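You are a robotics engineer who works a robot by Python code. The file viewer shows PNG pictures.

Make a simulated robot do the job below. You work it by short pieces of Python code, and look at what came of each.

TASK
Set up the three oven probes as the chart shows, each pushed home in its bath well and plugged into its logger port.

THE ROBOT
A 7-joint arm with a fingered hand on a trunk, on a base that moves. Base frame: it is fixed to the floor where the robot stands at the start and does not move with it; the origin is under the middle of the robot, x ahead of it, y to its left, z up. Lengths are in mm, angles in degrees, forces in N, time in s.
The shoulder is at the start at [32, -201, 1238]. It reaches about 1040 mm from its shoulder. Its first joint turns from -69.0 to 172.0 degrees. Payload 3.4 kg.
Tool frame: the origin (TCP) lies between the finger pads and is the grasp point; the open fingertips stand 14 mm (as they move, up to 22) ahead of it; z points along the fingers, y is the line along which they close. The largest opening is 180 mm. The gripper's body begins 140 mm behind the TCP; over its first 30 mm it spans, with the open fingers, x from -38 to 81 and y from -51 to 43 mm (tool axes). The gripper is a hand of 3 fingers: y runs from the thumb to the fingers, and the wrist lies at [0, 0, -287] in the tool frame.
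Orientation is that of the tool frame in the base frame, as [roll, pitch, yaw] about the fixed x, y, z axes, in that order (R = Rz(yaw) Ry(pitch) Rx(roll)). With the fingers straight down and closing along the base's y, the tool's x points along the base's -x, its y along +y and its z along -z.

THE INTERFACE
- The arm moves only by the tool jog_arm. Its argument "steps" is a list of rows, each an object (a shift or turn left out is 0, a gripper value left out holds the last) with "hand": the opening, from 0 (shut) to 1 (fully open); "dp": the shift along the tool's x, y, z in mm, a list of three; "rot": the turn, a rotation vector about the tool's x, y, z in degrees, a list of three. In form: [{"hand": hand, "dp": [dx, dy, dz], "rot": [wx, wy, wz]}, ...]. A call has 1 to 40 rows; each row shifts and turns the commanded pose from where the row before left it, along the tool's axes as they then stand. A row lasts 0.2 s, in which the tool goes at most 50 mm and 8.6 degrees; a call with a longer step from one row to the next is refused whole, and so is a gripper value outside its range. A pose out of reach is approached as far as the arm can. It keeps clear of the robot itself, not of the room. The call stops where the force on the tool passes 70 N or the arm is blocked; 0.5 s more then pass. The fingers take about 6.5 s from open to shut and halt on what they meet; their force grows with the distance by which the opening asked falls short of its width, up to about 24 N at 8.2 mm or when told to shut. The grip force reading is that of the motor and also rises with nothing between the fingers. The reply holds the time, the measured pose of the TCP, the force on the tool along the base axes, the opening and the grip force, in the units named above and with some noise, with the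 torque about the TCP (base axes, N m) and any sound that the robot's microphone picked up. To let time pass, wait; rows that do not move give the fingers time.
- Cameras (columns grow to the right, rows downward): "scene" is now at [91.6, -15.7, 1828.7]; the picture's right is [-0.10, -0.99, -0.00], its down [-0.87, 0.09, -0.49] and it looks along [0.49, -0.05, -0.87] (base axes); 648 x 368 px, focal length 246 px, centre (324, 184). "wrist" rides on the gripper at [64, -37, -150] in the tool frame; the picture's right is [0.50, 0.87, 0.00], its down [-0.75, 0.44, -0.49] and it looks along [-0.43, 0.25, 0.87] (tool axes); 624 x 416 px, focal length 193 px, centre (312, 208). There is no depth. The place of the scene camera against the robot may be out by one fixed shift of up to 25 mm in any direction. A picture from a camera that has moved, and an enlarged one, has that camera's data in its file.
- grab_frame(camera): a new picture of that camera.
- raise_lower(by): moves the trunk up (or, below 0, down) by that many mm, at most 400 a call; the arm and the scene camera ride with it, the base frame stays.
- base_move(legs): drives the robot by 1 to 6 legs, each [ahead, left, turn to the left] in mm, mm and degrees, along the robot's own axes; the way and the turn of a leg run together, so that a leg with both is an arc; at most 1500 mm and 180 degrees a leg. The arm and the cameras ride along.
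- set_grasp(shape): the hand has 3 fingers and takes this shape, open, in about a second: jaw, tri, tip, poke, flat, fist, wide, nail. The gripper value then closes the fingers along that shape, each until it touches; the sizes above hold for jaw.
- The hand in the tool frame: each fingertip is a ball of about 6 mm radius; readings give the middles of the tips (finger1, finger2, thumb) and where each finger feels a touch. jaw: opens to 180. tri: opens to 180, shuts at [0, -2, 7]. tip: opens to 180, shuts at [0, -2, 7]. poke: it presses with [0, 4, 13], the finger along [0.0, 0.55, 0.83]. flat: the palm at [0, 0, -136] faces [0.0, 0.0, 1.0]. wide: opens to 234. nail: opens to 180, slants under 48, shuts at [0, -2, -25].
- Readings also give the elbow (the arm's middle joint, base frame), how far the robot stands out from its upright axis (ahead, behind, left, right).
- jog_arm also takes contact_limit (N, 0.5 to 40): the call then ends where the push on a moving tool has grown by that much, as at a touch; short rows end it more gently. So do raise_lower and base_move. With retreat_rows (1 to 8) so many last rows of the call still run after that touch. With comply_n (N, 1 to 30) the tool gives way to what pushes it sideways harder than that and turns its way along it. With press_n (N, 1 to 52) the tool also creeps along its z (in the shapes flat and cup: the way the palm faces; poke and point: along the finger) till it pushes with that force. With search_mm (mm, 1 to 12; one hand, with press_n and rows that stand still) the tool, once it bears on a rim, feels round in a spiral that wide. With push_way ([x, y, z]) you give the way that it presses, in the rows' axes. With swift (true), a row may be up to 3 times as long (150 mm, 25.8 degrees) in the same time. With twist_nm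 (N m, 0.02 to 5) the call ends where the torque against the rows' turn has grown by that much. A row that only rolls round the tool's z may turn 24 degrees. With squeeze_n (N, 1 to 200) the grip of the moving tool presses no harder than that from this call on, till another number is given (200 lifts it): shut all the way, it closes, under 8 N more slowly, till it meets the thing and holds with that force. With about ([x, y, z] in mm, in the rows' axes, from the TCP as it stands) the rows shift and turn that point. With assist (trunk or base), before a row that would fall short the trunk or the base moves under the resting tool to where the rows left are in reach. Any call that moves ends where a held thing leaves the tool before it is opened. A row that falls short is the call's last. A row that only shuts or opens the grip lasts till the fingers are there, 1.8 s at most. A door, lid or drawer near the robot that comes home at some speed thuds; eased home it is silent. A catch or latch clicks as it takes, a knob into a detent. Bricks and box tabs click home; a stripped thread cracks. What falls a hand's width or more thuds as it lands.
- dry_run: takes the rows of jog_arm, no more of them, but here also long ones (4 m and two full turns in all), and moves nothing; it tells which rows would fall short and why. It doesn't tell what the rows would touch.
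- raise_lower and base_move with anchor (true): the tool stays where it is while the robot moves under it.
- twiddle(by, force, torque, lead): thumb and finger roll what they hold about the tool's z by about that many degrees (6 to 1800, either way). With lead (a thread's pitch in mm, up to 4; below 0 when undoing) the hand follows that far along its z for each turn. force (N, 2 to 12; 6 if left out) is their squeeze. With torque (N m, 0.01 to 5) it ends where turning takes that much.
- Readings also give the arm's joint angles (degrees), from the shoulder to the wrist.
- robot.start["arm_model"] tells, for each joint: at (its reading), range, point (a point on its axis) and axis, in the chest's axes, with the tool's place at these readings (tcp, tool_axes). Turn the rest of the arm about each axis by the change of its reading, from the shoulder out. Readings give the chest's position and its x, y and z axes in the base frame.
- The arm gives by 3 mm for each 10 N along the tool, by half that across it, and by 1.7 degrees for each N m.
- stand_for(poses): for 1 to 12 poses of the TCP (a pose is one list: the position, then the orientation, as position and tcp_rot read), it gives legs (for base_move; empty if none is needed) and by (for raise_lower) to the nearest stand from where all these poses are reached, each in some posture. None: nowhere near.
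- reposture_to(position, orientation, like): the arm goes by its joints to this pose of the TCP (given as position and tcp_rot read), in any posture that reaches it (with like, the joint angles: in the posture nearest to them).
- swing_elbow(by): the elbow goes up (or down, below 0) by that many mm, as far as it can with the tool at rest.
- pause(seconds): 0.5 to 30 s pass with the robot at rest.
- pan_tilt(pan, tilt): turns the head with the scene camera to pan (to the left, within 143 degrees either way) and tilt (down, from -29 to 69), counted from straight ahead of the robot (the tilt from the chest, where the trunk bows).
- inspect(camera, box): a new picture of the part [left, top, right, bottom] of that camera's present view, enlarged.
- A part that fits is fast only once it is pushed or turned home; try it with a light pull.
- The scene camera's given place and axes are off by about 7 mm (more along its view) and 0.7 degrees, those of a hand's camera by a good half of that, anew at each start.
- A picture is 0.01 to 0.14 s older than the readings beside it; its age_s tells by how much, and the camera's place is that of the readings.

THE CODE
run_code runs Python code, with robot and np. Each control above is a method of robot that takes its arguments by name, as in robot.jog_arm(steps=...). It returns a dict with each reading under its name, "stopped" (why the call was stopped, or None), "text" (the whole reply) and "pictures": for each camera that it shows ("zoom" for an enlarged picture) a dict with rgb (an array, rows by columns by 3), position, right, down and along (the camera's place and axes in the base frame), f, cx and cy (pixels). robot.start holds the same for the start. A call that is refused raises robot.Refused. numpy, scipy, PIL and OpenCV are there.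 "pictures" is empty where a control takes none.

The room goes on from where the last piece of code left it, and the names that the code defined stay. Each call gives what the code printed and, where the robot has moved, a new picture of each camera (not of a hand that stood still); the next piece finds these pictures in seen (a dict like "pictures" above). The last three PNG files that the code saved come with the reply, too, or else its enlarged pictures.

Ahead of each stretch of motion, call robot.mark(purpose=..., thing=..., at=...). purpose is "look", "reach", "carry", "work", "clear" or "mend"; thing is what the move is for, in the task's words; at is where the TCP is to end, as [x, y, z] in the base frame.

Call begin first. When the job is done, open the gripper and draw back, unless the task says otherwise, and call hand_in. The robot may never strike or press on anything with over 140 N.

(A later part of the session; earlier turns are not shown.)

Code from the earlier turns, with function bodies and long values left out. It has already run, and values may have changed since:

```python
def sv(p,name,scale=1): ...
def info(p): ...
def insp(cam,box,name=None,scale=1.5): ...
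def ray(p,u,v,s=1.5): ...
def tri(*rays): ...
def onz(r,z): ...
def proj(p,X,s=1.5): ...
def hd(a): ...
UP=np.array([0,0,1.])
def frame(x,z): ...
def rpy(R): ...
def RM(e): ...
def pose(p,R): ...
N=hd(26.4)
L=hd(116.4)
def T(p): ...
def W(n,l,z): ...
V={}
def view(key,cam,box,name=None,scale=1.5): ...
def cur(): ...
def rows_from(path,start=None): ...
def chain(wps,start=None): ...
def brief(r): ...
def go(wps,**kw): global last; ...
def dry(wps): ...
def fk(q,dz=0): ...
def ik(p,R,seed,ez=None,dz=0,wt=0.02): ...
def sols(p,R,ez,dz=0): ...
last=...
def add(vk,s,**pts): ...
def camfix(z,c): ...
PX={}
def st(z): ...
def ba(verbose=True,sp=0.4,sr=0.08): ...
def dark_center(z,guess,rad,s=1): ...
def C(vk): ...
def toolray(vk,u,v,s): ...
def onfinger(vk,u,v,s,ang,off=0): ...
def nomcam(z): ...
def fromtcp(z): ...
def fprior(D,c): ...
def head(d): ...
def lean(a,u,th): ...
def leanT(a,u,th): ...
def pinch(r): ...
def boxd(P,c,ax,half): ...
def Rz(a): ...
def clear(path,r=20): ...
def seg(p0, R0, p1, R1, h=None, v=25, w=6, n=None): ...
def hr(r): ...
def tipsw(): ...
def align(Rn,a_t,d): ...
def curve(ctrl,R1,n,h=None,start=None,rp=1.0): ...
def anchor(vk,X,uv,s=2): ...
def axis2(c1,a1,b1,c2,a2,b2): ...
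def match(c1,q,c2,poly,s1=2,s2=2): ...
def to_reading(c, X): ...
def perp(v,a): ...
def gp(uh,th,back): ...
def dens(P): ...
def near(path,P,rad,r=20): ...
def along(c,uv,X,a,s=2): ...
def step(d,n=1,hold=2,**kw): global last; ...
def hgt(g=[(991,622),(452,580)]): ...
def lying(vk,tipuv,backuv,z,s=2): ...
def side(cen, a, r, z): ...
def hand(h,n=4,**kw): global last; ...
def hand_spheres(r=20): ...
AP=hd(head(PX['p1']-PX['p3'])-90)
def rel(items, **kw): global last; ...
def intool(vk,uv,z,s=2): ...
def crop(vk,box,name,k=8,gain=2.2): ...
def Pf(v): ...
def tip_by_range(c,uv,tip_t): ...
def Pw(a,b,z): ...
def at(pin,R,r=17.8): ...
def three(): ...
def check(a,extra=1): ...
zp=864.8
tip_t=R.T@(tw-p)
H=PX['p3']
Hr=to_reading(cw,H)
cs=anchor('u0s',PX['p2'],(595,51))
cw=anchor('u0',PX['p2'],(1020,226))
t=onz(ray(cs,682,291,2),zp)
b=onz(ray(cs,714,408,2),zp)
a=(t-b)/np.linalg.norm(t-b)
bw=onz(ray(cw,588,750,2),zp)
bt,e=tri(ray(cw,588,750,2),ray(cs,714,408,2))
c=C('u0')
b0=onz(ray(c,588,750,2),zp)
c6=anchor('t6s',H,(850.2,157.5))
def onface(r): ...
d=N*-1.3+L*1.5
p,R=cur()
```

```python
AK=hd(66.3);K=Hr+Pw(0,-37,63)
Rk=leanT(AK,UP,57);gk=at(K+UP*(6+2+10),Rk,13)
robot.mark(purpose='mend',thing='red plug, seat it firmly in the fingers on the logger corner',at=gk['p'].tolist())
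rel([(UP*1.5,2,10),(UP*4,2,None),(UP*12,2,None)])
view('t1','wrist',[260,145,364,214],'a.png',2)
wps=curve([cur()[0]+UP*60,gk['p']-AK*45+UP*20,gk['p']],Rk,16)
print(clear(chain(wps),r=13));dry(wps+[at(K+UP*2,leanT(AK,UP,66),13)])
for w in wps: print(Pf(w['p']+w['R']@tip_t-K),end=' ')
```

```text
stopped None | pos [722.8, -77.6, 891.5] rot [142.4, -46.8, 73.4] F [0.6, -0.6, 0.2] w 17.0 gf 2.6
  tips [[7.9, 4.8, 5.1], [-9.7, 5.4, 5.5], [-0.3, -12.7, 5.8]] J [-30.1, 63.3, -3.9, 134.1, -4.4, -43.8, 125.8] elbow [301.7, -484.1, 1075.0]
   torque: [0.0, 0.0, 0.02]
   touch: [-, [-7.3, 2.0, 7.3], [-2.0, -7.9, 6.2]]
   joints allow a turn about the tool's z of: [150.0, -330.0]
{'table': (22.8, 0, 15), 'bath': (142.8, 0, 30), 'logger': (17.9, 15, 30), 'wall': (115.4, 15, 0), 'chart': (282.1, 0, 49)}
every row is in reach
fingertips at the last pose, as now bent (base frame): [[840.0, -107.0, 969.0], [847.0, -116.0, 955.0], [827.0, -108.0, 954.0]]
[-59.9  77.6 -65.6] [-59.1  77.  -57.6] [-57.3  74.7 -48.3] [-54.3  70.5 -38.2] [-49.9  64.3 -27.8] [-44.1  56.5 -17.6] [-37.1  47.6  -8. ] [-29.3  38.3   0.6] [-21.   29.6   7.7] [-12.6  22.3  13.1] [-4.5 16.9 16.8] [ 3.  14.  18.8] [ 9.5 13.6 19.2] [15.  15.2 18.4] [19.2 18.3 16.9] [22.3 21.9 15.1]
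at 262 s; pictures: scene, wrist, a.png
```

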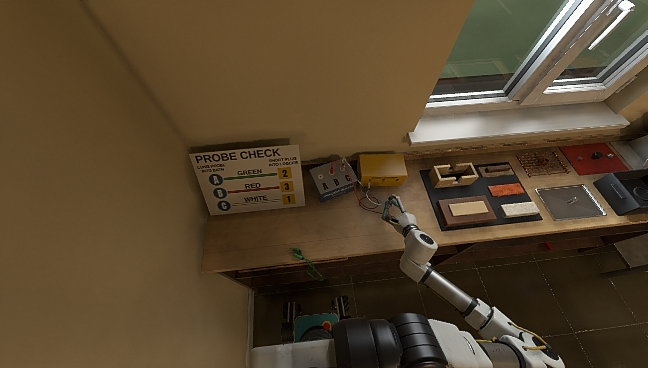

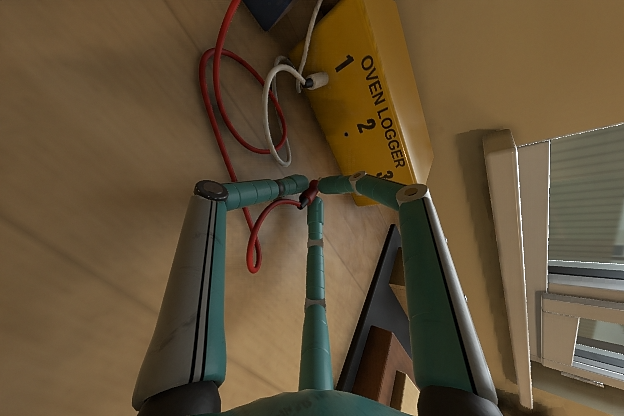

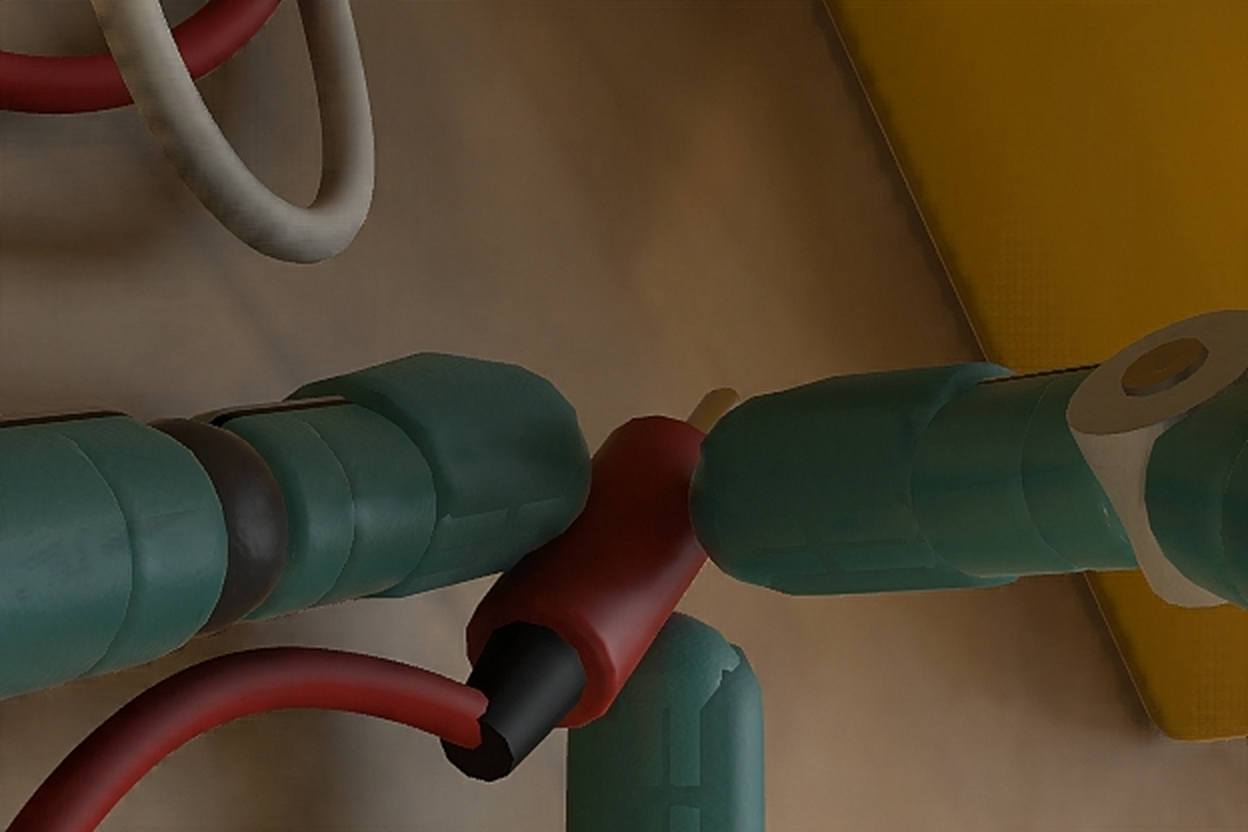

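```python
go(wps)
view('k0','wrist',[260,145,364,214],'a.png',2)
view('k0s','scene',[365,150,473,211],'b.png',2)
for q in tipsw(): print(Pf(q-K))
```

```text
16 rows
stopped None | pos [836.7, -111.7, 980.1] rot [142.3, -46.2, 113.2] F [0.1, -0.3, 0.1] w 16.9 gf 3.0
  tips [[7.9, 4.8, 5.1], [-9.7, 5.4, 5.5], [-0.3, -12.7, 5.8]] J [-41.0, 91.2, 34.0, 101.3, 131.6, -35.4, 6.0] elbow [413.0, -473.9, 1243.5]
   torque: [-0.01, 0.01, 0.03]
   touch: [-, [-7.7, 1.1, 5.5], [-2.0, -8.0, 6.0]]
   joints allow a turn about the tool's z of: [190.0, -170.0]
[ 6.9  7.6 33.6]
[ 8.  -4.6 20.9]
[-6.6  9.6 19.9]
at 267 s; pictures: scene, wrist, a.png, b.png
```

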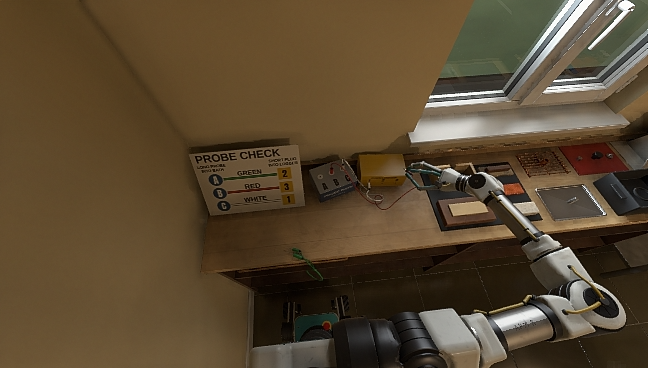

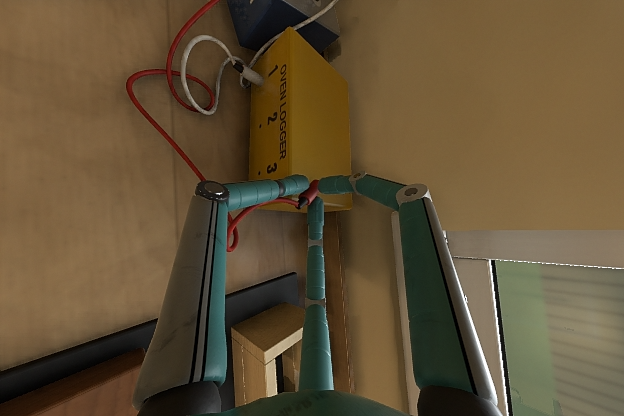

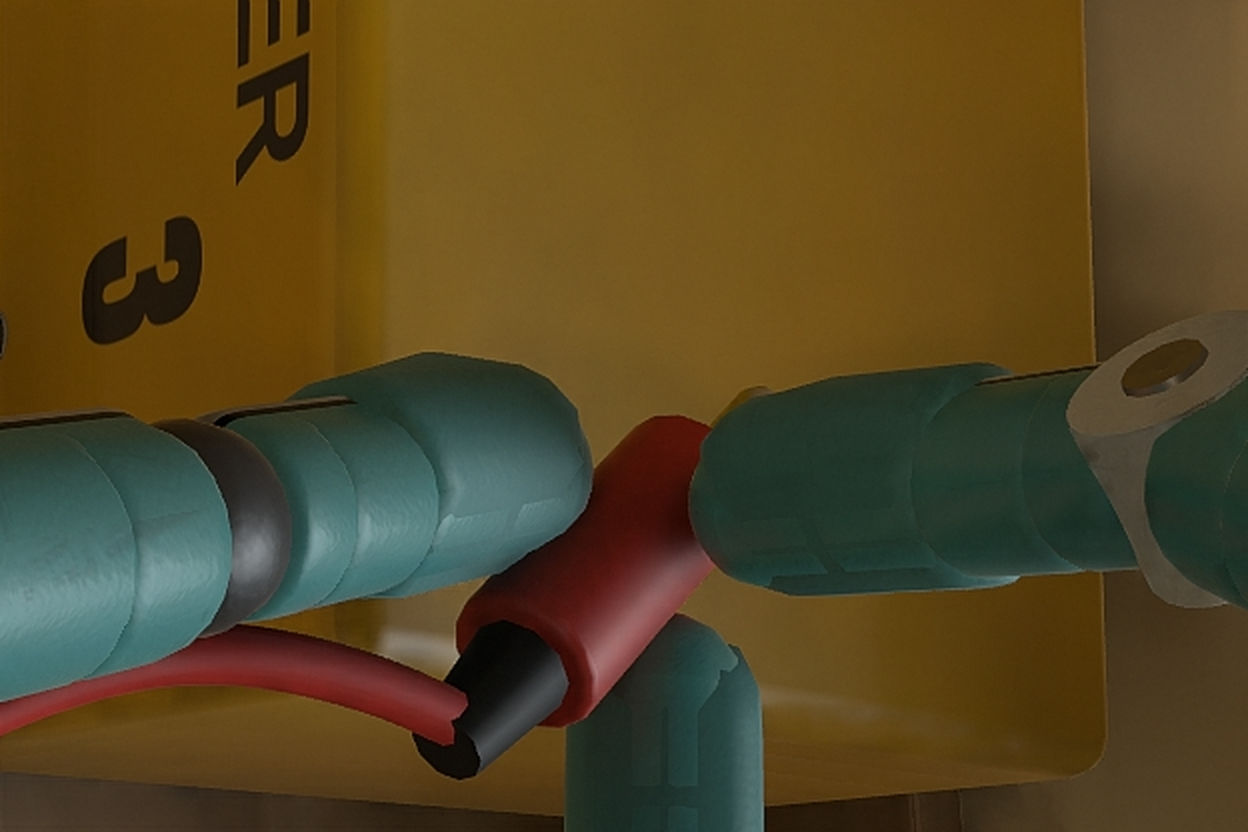

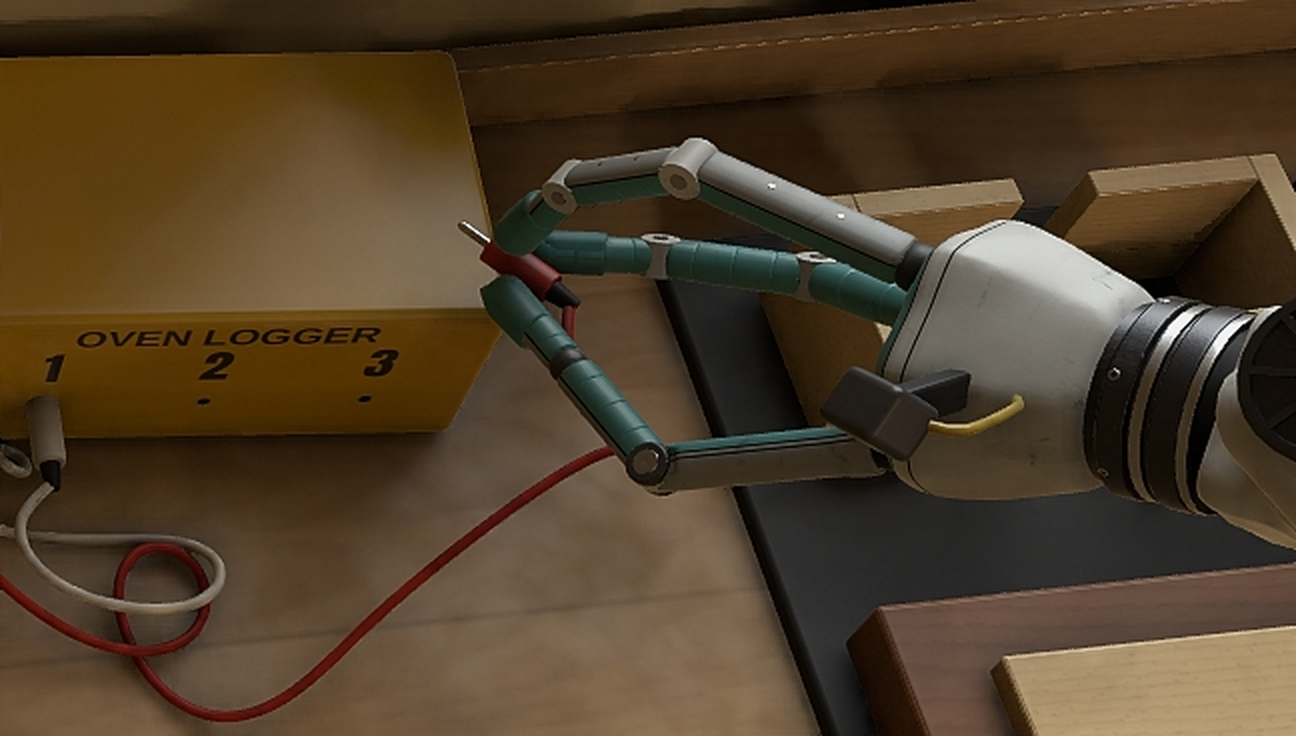

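```python
view('k1','wrist',[220,110,385,220],'a.png',2)
view('k1s','scene',[386,155,440,186],'b.png',2)
crop('k0',[250,560,650,830],'c.png',3,2.0)
```

```text
at 267 s; pictures: a.png, b.png, c.png
```

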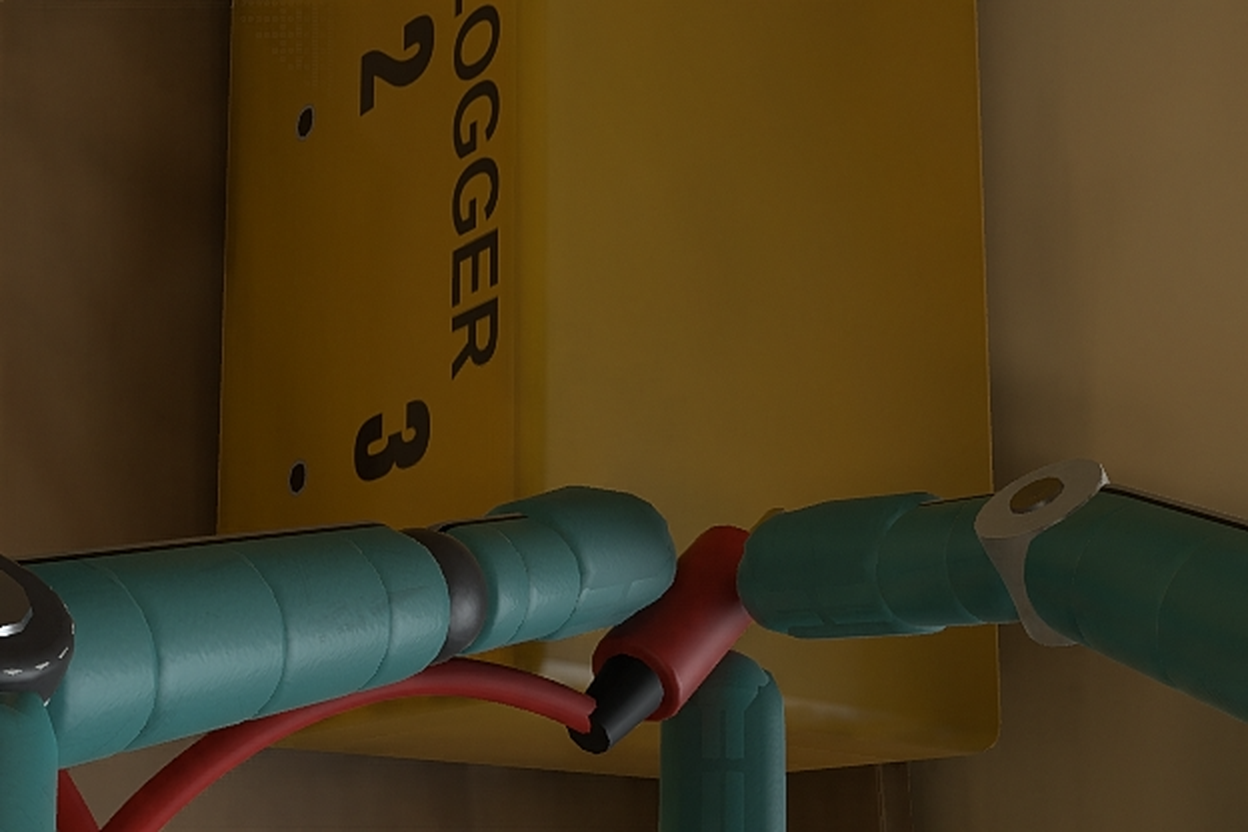

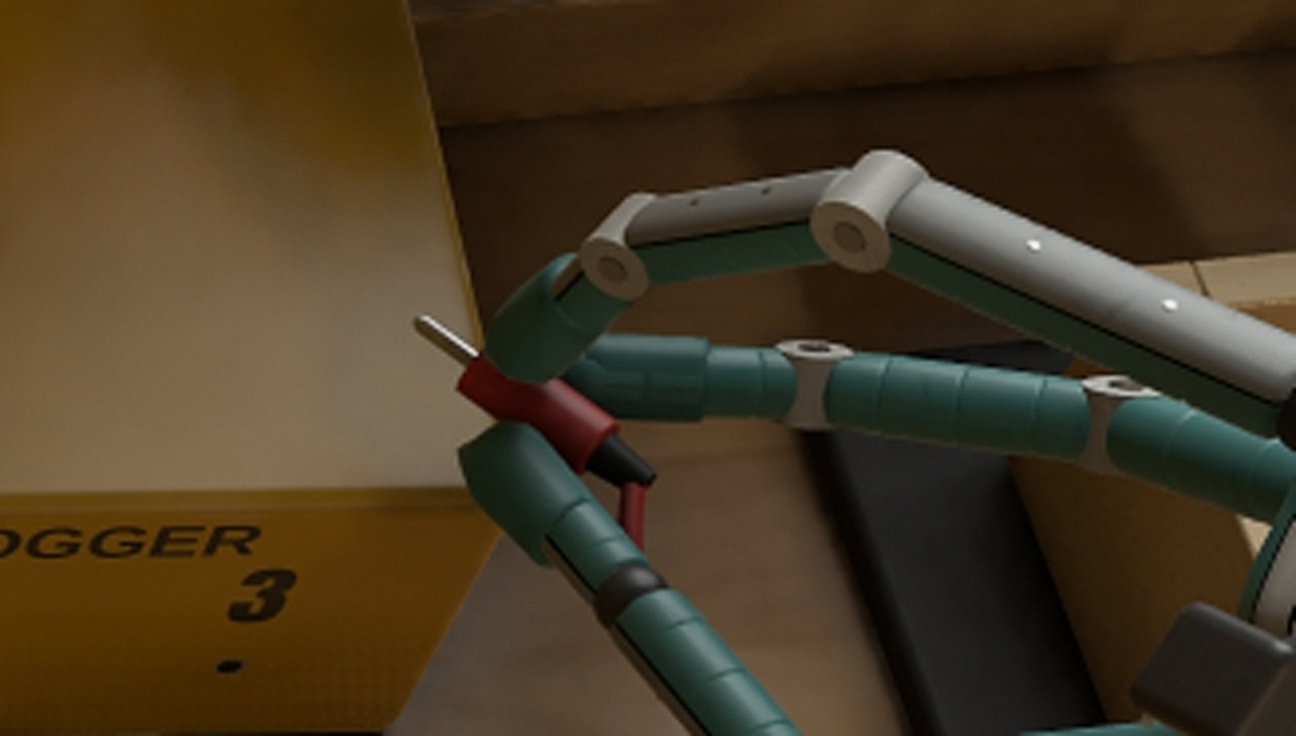

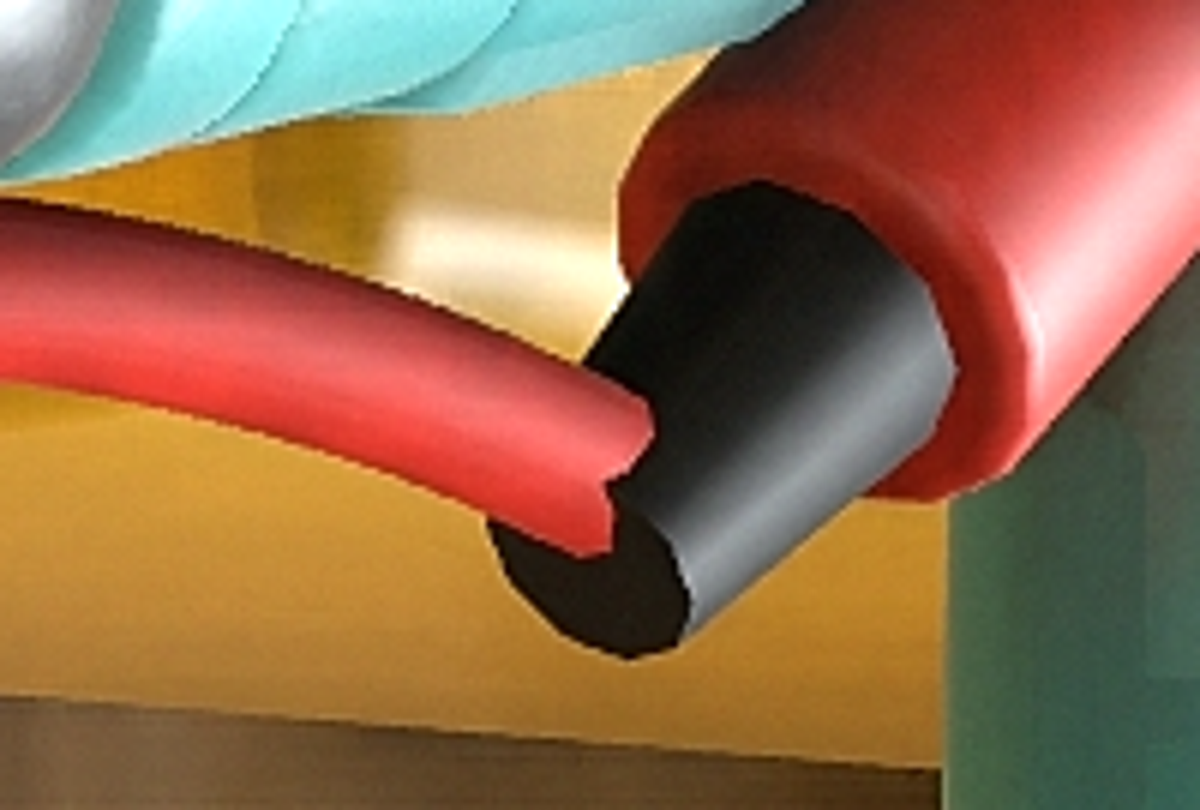

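```python
def twoports(vk,uv2,uv3):
    c=dict(C(vk));d2=ray(c,*uv2,2)[1];d3=ray(c,*uv3,2)[1]
    o,e=tri((PX['p2'],d2),(PX['p3'],d3));print('cam shift',Pf(o-c['position']),e);c['position']=o;return c
ck=twoports('k1',(306,122),(297,477));ca=anchor('k1',H,(297,477));print(Pf(ca['position']-C('k1')['position']))
for c in (ck,ca):
    print('face top',Pf(onface(ray(c,515,400,2))-H),Pf(onface(ray(c,518,50,2))-H),'bottom',Pf(onface(ray(c,219,500,2))-H))
    c0=dict(C('k0'));c0['position']=c['position']
    for h in (62,63,64):
        print(h,[Pf(onz(ray(c0,*uv,2),H[2]+h)-H) for uv in [(386,300),(386,630),(450,634),(800,690)]])
    print('side bottom',[Pf(onz(ray(c,*uv,2),H[2]-27)-H) for uv in [(300,750),(650,777)]])
    cs=anchor('k1s',H,(229,667))
    tp,e=tri(ray(c0,762,392,2),ray(cs,417,319,2));bk,e2=tri(ray(c0,522,660,2),ray(cs,599,447,2));print('tip',Pf(tp-H),e,'back',Pf(bk-H),e2,np.linalg.norm(tp-bk))
    Hk=to_reading(c,H);print('Hk',Pf(Hk-H),[Pf(q-Hk) for q in tipsw()],[proj(cs,q-Hk+H,2) for q in tipsw()])
print([Pf(onz(ray(cs,*uv,2),H[2]+62)-H) for uv in [(410,0),(477,310),(200,489),(440,486)]],Pf(onface(ray(cs,200,509,2))-H),Pf(onface(ray(cs,495,545,2))-H),Pf(onface(ray(cs,400,710,2))-H))
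```

```text
cam shift [-1.2 -1.6  0.3] [0.1, 0.1]
[-0.5 -1.2 -0.7]
face top [ 0.  -1.1 54.2] [-0.  48.7 54.5] bottom [  0.    1.4 -25.1]
62 [array([ -1.3, -10.4,  62. ]), array([ -1.2, -37.6,  62. ]), array([  5.6, -37.1,  62. ]), array([ 51. , -37.3,  62. ])]
63 [array([ -2.2, -10.8,  63. ]), array([ -2.1, -37.8,  63. ]), array([  4.7, -37.3,  63. ]), array([ 49.7, -37.5,  63. ])]
64 [array([ -3. , -11.2,  64. ]), array([ -3., -38.,  64.]), array([  3.8, -37.6,  64. ]), array([ 48.5, -37.8,  64. ])]
side bottom [array([ 17.8, -40.3, -27. ]), array([105.2, -40. , -27. ])]
tip [ 24.4 -16.8  80.3] [0.2, 0.2] back [ -4.4 -42.9  81.8] [0.6, 0.6] 38.928636524914936
Hk [2.5 2.5 0.9] [array([  7.1, -32.4,  95.2]), array([  8.2, -44.6,  82.5]), array([ -6.4, -30.4,  81.5])] [array([548.3, 354.2]), array([593.9, 387.3]), array([527.9, 462. ])]
face top [-0.  -1.1 54.1] [-0.  48.4 54.4] bottom [  0.    1.3 -24.8]
62 [array([ -1.4, -10.4,  62. ]), array([ -1.4, -37.4,  62. ]), array([  5.5, -37. ,  62. ]), array([ 50.4, -37.2,  62. ])]
63 [array([ -2.3, -10.9,  63. ]), array([ -2.2, -37.7,  63. ]), array([  4.6, -37.2,  63. ]), array([ 49.2, -37.4,  63. ])]
64 [array([ -3.1, -11.3,  64. ]), array([ -3.1, -37.9,  64. ]), array([  3.6, -37.4,  64. ]), array([ 48. , -37.6,  64. ])]
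side bottom [array([ 17.9, -40.1, -27. ]), array([104.9, -39.8, -27. ])]
tip [ 24.4 -16.8  80.1] [0.3, 0.3] back [ -4.6 -42.8  81.9] [0.8, 0.8] 38.997453752882414
Hk [1.7 2.2 1.9] [array([  7.9, -32. ,  94.1]), array([  9. , -44.2,  81.5]), array([ -5.6, -30. ,  80.4])] [array([543.5, 353.9]), array([589.1, 386.9]), array([523.2, 461.6])]
[array([108. , -36.2,  62. ]), array([ 38.3, -35.6,  62. ]), array([ 1.1, 21.1, 62. ]), array([  1. , -21.9,  62. ])] [ 0. 20. 57.] [  0.  -37.3  42.9] [  0.  -37.2 -17.5]
at 267 s; pictures: none, as the robot has not moved
```

```python
Hk=to_reading(ck,H);K=Hk+Pw(0,-40,57.7)
p,R=cur();d=Pw(0.5,-0.8,0)
go([dict(p=p+d-UP*14,n=4),dict(p=p+d-UP*21,v=0.7)],contact_limit=2.5)
for q in tipsw(): print(Pf(q-K))
view('k2','wrist',[260,145,364,214],'a.png',2)
view('k2s','scene',[386,155,440,186],'b.png',2)
```

```text
14 rows
stopped stopped in row 14: the force on the tool changed by as much as was asked; the commanded pose now lies on the row's line, as far along as the tool got | pos [836.7, -114.1, 959.8] rot [142.3, -46.2, 113.3] F [0.1, -0.5, 0.6] w 16.0 gf 2.9
  tips [[7.9, 4.8, 5.1], [-9.3, 7.0, 5.9], [0.0, -12.6, 6.6]] J [-43.7, 93.5, 32.7, 99.1, 138.2, -33.0, -0.4] elbow [422.9, -468.0, 1253.7]
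   torque: [-0.04, -0.01, -0.02]
   touch: [-, [-8.1, 3.3, 8.0], [-2.4, -7.8, 6.0]]
   joints allow a turn about the tool's z of: [190.0, -170.0]
   stopped in row 14: the force on the tool changed by as much as was asked; the commanded pose now lies on the row's line, as far along as the tool got
[ 6.2  5.4 17.2]
[ 8.9 -6.9  5.2]
[-6.7  8.   3.3]
at 270 s; pictures: scene, wrist, a.png, b.png
```

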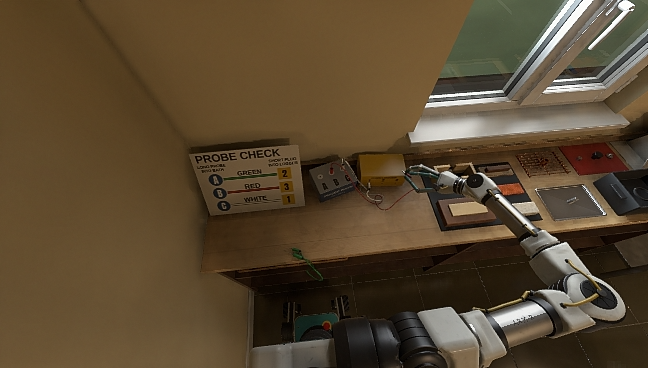

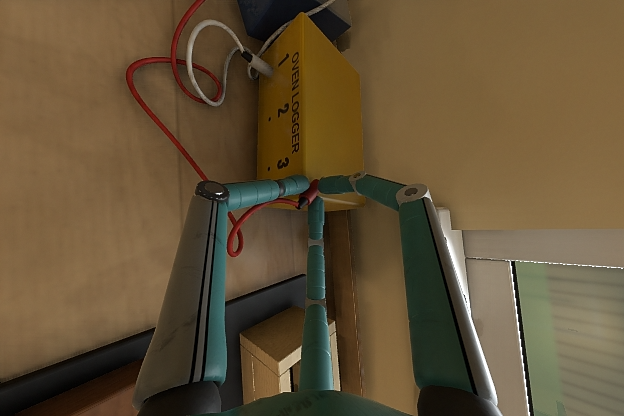

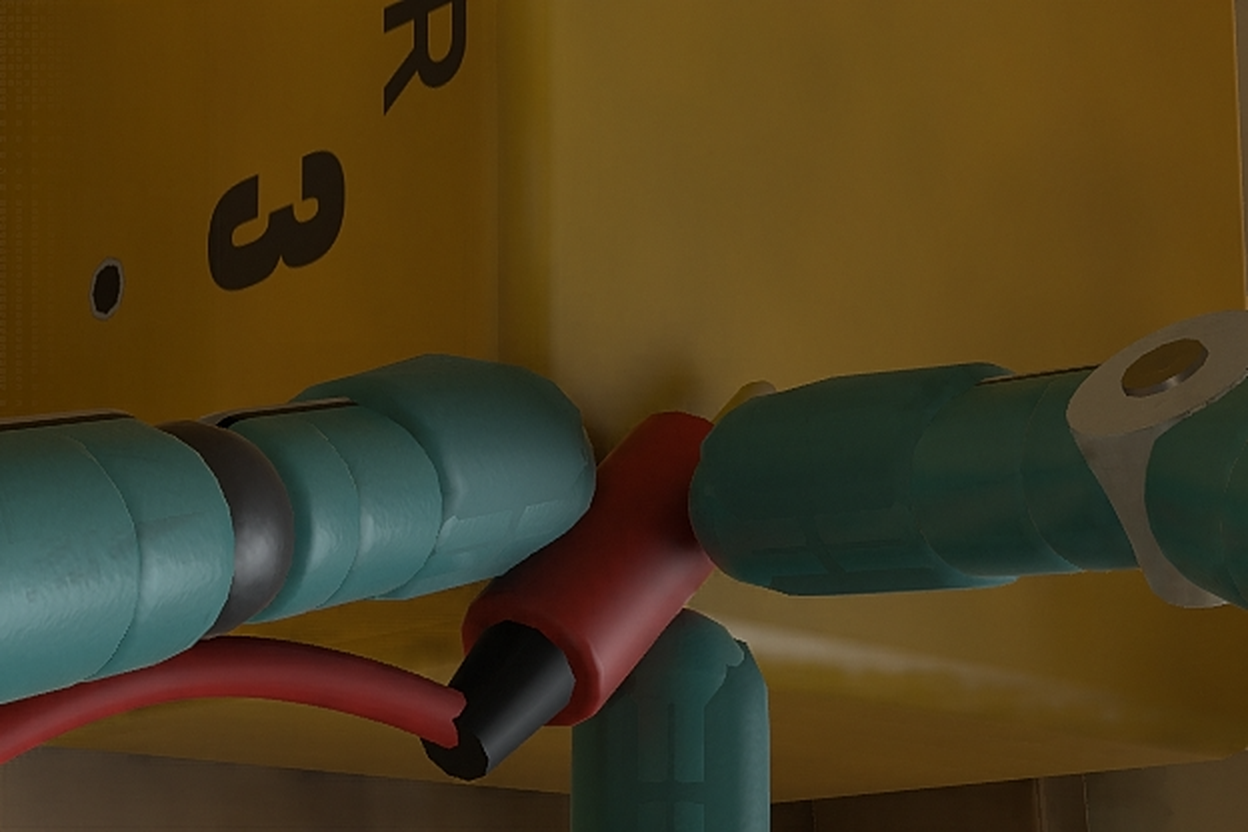

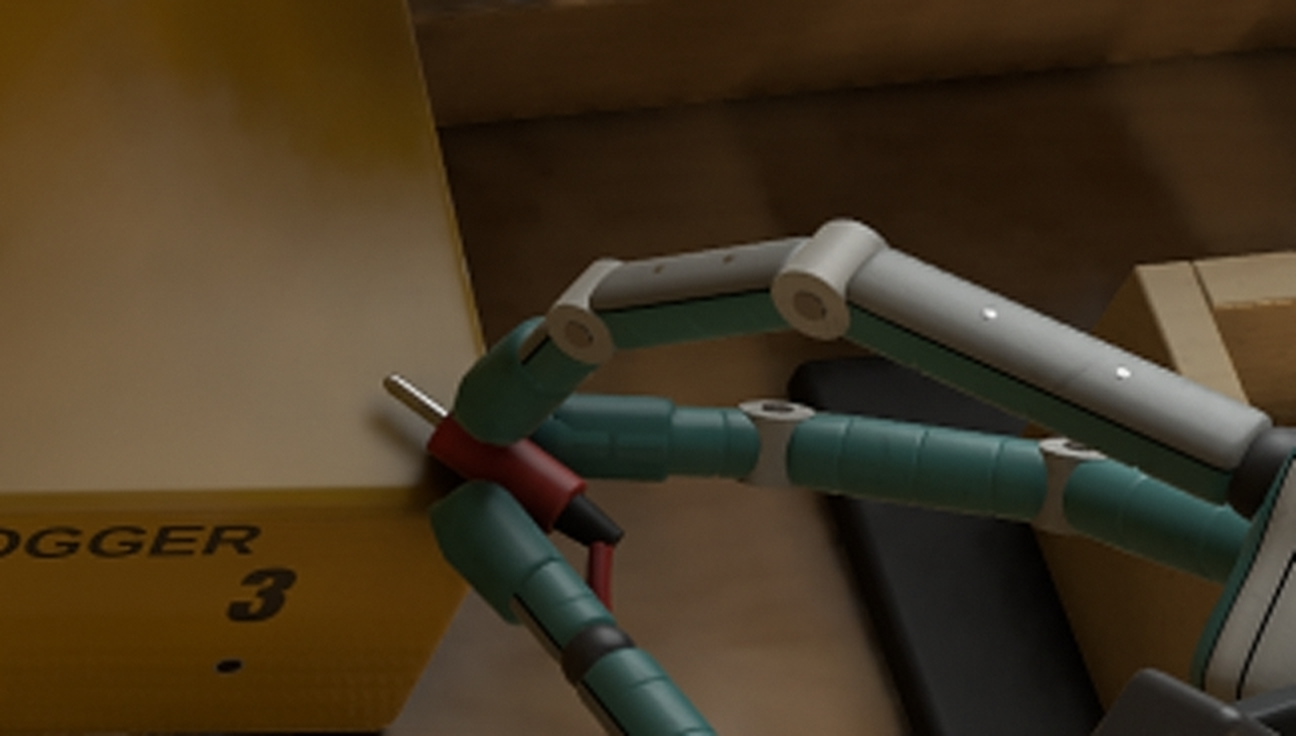

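```python
def plugpose(wk,hw,tw,bw,sk,hs,ts,bs,H,org=0):
    cw=anchor(wk,H,hw);cs=anchor(sk,H,hs);O=H+org
    tp,e=tri(ray(cw,*tw,2),ray(cs,*ts,2));bk,e2=tri(ray(cw,*bw,2),ray(cs,*bs,2));a=(tp-bk)/np.linalg.norm(tp-bk)
    print('tip',Pf(tp-O),e,'back',Pf(bk-O),e2,'len %.1f head %.1f pitch %.1f'%(np.linalg.norm(tp-bk),head(a),np.degrees(np.arcsin(a[2]))))
    p,R=cur();tt=R.T@(to_reading(cw,tp)-p);bt=R.T@(to_reading(cw,bk)-p);print('in tool',tt,bt,'at z=6.5',bt+(tt-bt)*(6.5-bt[2])/(tt-bt)[2])
    Hk=to_reading(cw,H);print('Hk',Pf(Hk-H),[Pf(q-Hk-org) for q in tipsw()]);return tt,bt,Hk
_=plugpose('k2',(106,289),(768,386),(530,660),'k2s',(229,667),(386,379),(566,504),H,Pw(0,-40,57.7))
```

```text
tip [24.6 23.1  2.6] [0.2, 0.2] back [-3.9 -3.3  4.2] [0.7, 0.7] len 38.9 head 64.2 pitch -2.3
in tool [ 8.4  6.1 31.3] [-8.1 -5.3 -2.1] at z=6.5 [-3.8 -2.3  6.5]
Hk [0.6 0.2 2. ] [array([ 8.1,  7.7, 16. ]), array([10.8, -4.6,  4.1]), array([-4.8, 10.4,  2.1])]
at 270 s; pictures: none, as the robot has not moved
```

```python
step(-UP*1.2,n=1,hold=3,squeeze_n=1.3);print(last['fingertips'],last.get('touch'))
for i in range(3):
    F=step(-UP*1.5,n=1,hold=2);print(last['fingertips'],last.get('touch'))
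    if F[2]>6 or three(): break
for q in tipsw(): print(Pf(q-K))
view('k3','wrist',[260,145,364,214],'a.png',2)
view('k3s','scene',[386,155,440,186],'b.png',2)
```

```text
[ 699.3 -474.5  957.7] F [-0.16, -1.15, 2.39] gf 1.2 w 16.0 None None
[[10.6, 5.7, 6.3], [-9.3, 7.0, 5.9], [-0.3, -15.2, 6.0]] [None, [-8.7, 3.4, 10.7], [-1.5, -8.9, 6.1]]
[ 699.3 -474.6  957.3] F [-0.59, -2.34, 3.14] gf 1.0 w 15.7 None None
[[10.6, 5.7, 6.3], [-8.1, 7.2, 6.2], [0.1, -13.3, 7.6]] [None, [-9.7, 3.9, 11.3], [-1.5, -8.8, 6.6]]
[ 698.4 -475.4  956.1] F [-0.2, -1.53, 3.75] gf 1.4 w 15.1 None None
[[10.6, 5.7, 6.3], [-6.6, 6.7, 5.8], [0.1, -13.3, 7.6]] [None, [-9.0, 3.8, 11.3], [-1.1, -8.6, 6.3]]
[ 699.4 -474.1  954.2] F [-1.11, -1.28, 4.8] gf 1.6 w 15.1 None None
[[10.6, 5.7, 6.3], [-6.1, 6.7, 6.3], [0.1, -13.3, 7.6]] [[6.1, 3.6, 9.2], [-7.9, 3.7, 11.3], [-1.2, -9.1, 6.0]]
[ 8.3  7.7 13.3]
[ 9.5 -4.2  1.6]
[-5.9  9.2 -3.1]
at 273 s; pictures: scene, wrist, a.png, b.png
```

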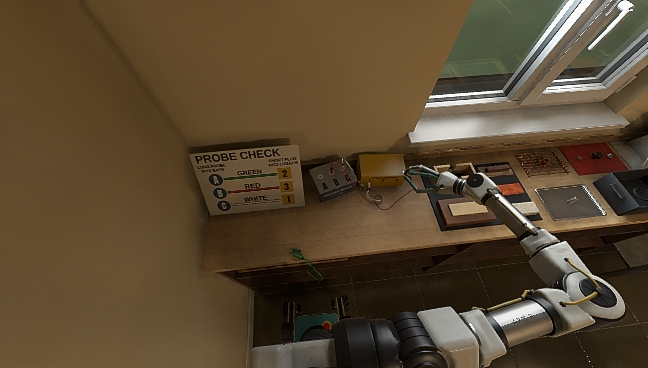

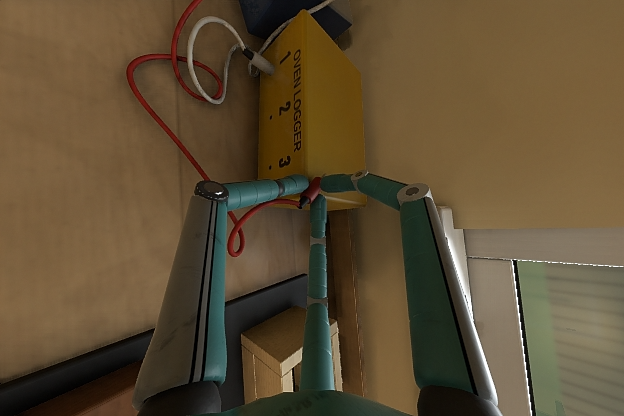

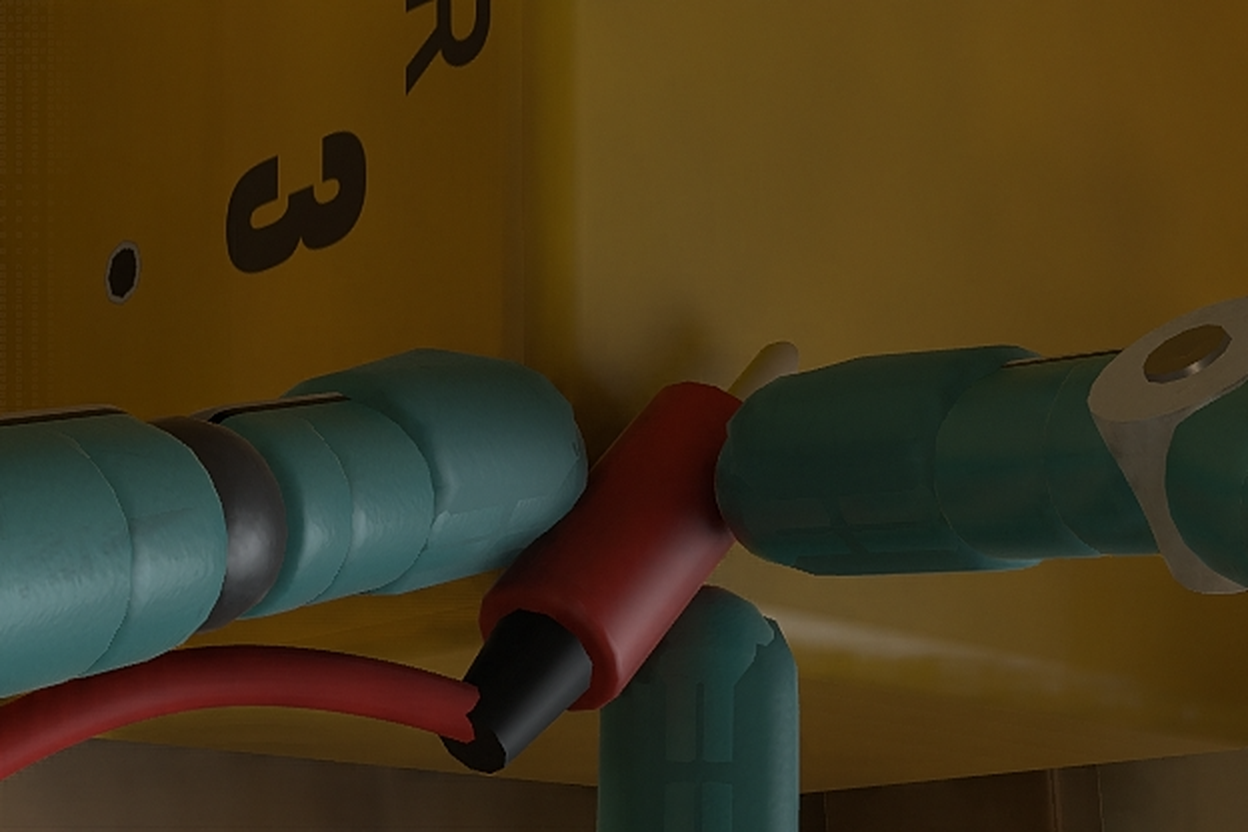

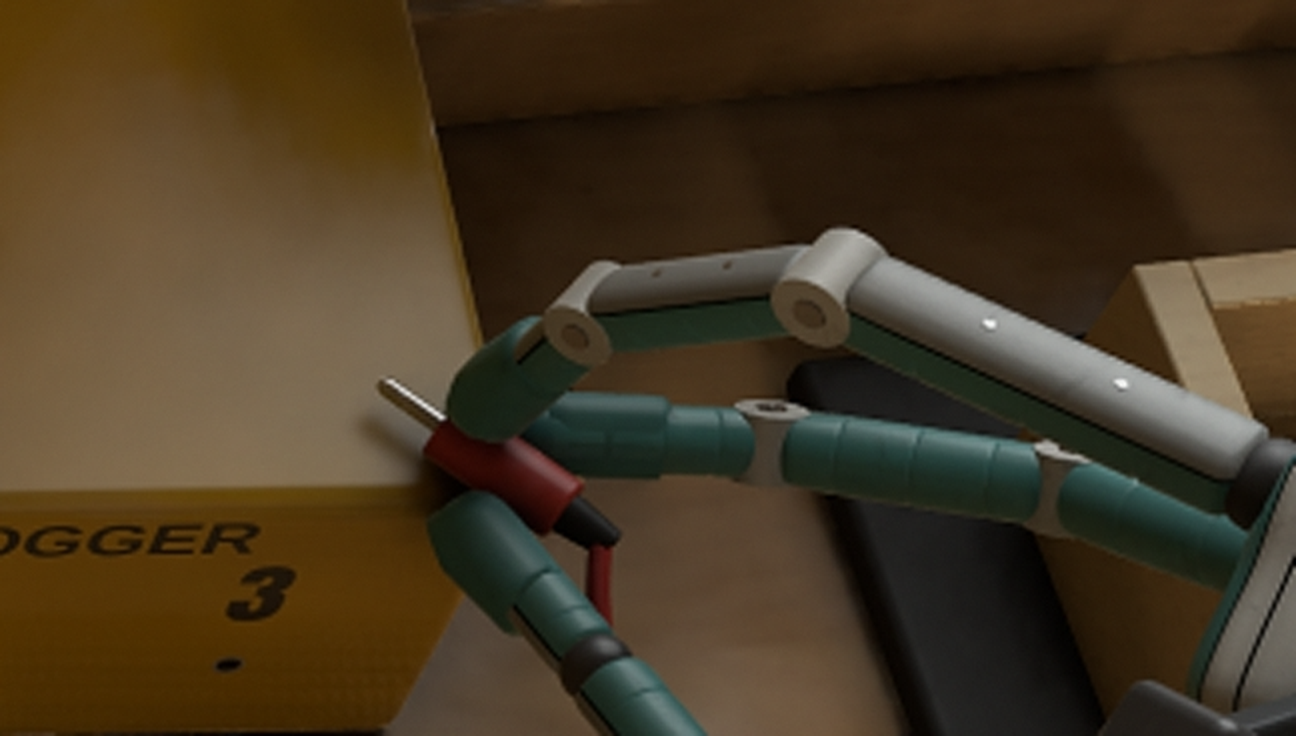

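```python
rel([(UP*1.0,2,4),(0,2,None),(UP*5,3,None),(UP*5,2,None),(0,1,None)],squeeze_n=4)
for q in tipsw(): print(Pf(q-K))
view('k4','wrist',[260,145,364,214],'a.png',2)
view('k4s','scene',[386,155,440,186],'b.png',2)
```

```text
stopped None | pos [837.8, -113.3, 964.0] rot [142.2, -46.1, 113.2] F [0.1, -0.9, -1.5] w 14.8 gf 3.3
  tips [[7.3, 4.3, 4.6], [-10.4, 5.0, 6.7], [0.1, -13.3, 7.6]] J [-42.6, 93.0, 32.6, 99.6, 136.7, -33.6, 1.0] elbow [420.2, -472.8, 1249.4]
   torque: [-0.01, -0.02, -0.01]
   touch: [-, [-7.4, 1.4, 5.8], [-1.9, -9.2, 6.4]]
   joints allow a turn about the tool's z of: [190.0, -170.0]
[ 6.9  5.2 21. ]
[ 9.1 -6.1  7.4]
[-5.3  9.3  6.7]
at 276 s; pictures: scene, wrist, a.png, b.png
```

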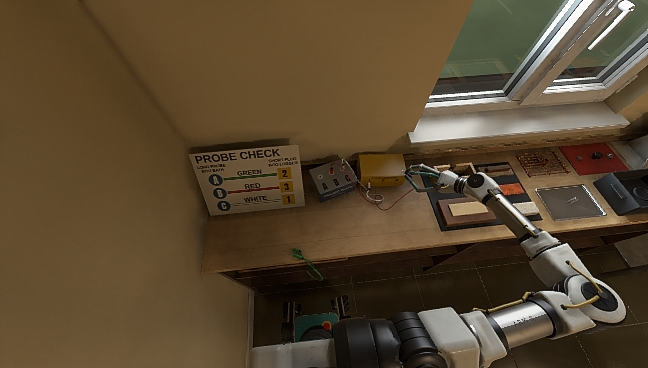

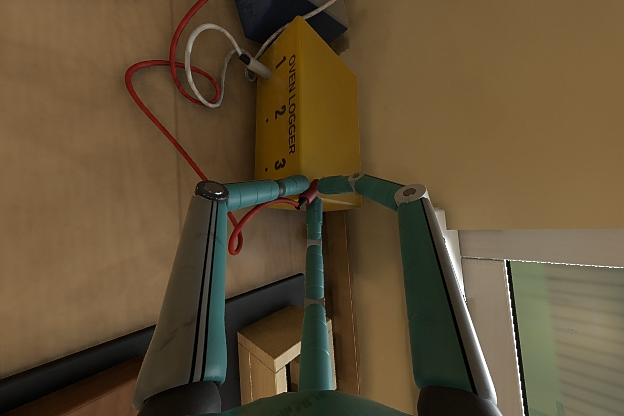

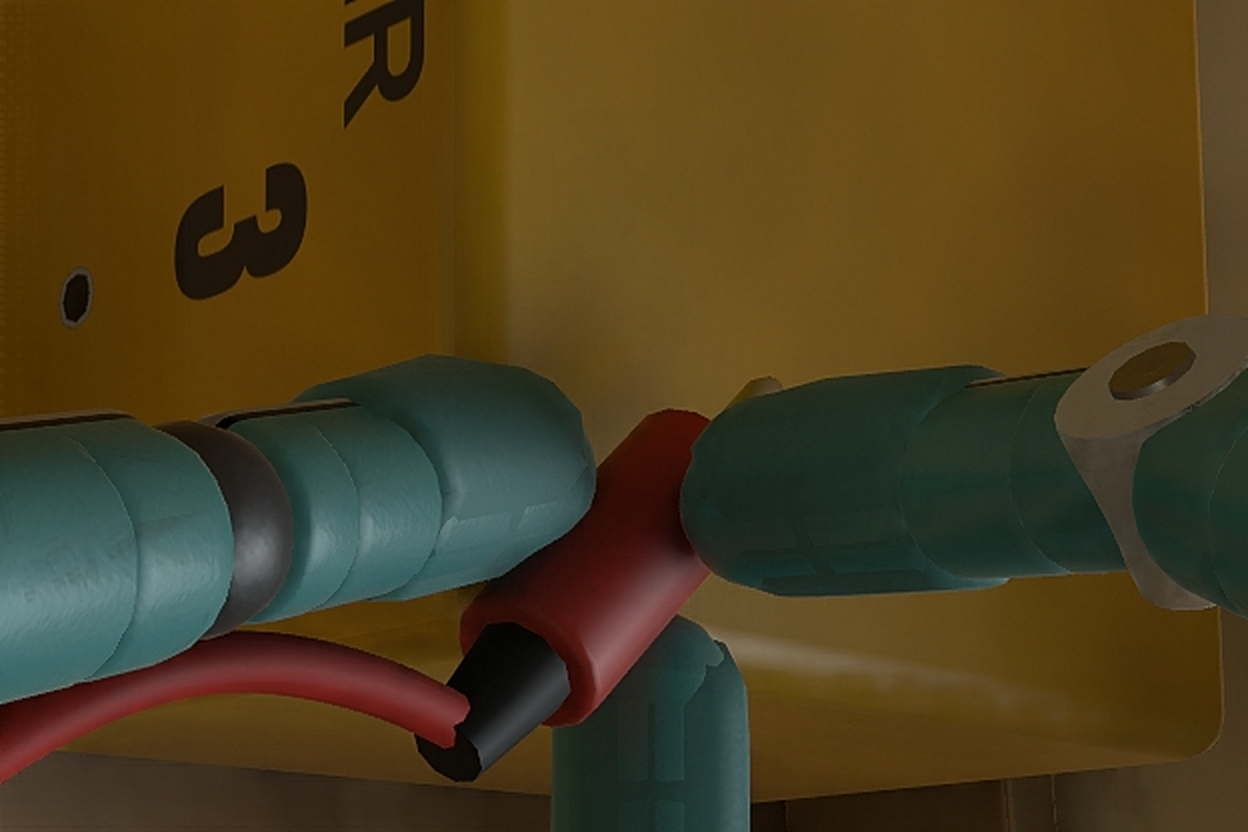

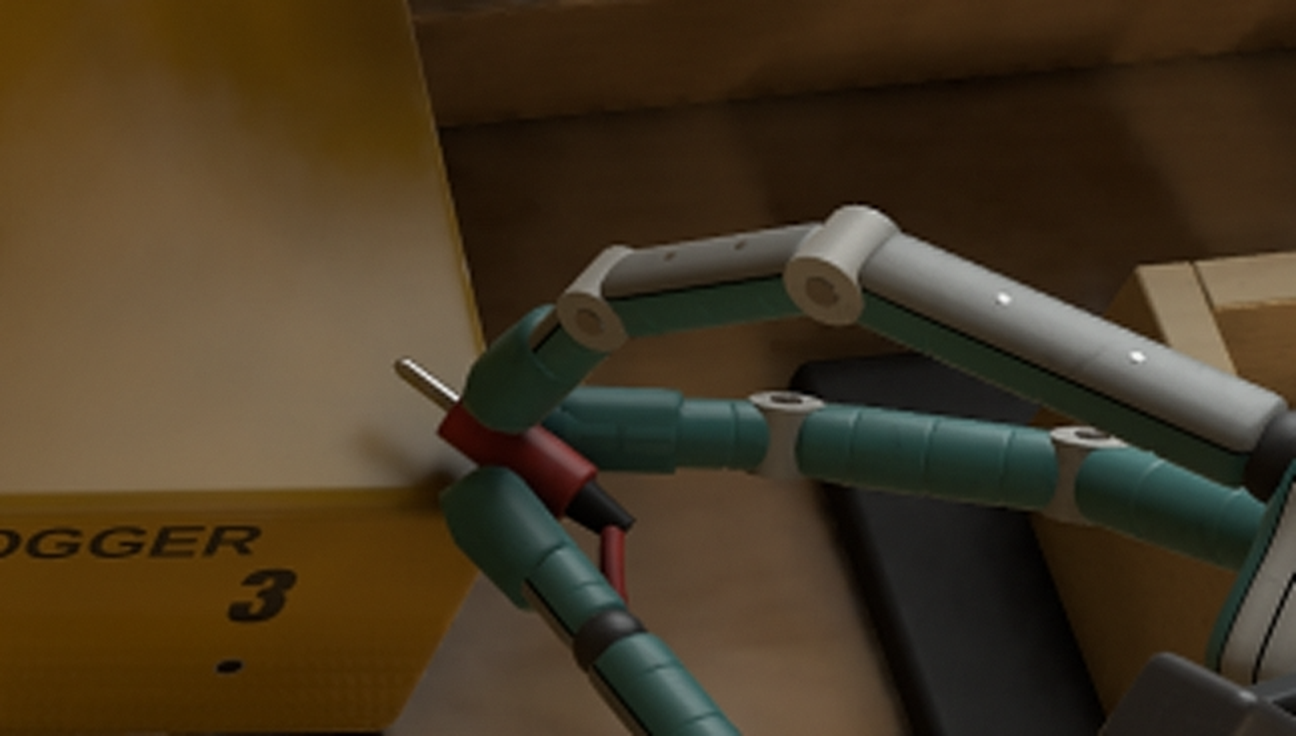

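```python
p3=V['k3']['tcp']+Pw(-2.0,-2.8,-2.3)
p,R=cur();d=p3-p;print(Pf(d))
rel([(np.array([d[0],d[1],-4]),2,None)])
rel([(UP*(d[2]+4),5,None),(0,2,None)],squeeze_n=1.3)
for q in tipsw(): print(Pf(q-K))
view('k5','wrist',[260,145,364,214],'a.png',2)
view('k5s','scene',[386,155,440,186],'b.png',2)
```

```text
[ -2.6  -3.  -12.1]
stopped None | pos [836.0, -119.0, 960.1] rot [142.2, -46.2, 113.2] F [0.8, -0.1, 0.1] w 14.9 gf 3.1
  tips [[7.3, 4.3, 4.6], [-11.2, 5.1, 6.6], [0.1, -13.3, 7.6]] J [-42.7, 92.4, 32.6, 99.4, 136.8, -34.0, 0.4] elbow [420.5, -474.2, 1245.2]
   torque: [0.02, 0.0, 0.03]
   touch: [-, [-7.9, 2.0, 6.0], [-1.3, -8.3, 6.3]]
   joints allow a turn about the tool's z of: [190.0, -170.0]
stopped None | pos [836.5, -118.2, 953.0] rot [142.1, -46.3, 113.5] F [-0.2, -2.4, 4.1] w 14.7 gf 0.8
  tips [[11.5, 7.0, 7.5], [-10.5, 5.5, 6.4], [-0.4, -11.8, 6.5]] J [-44.0, 93.3, 32.3, 98.6, 139.4, -33.1, -2.3] elbow [423.4, -470.6, 1249.3]
   mean force: [-0.49, -1.34, 3.42]
   torque: [0.03, -0.05, 0.04]
   touch: [[8.4, 6.2, 8.3], [-5.2, 3.3, 5.0], -]
   joints allow a turn about the tool's z of: [190.0, -170.0]
[ 7.6  4.7 12.6]
[  6.4 -10.6  -3.3]
[-7.8  3.6 -3.4]
at 279 s; pictures: scene, wrist, a.png, b.png
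```

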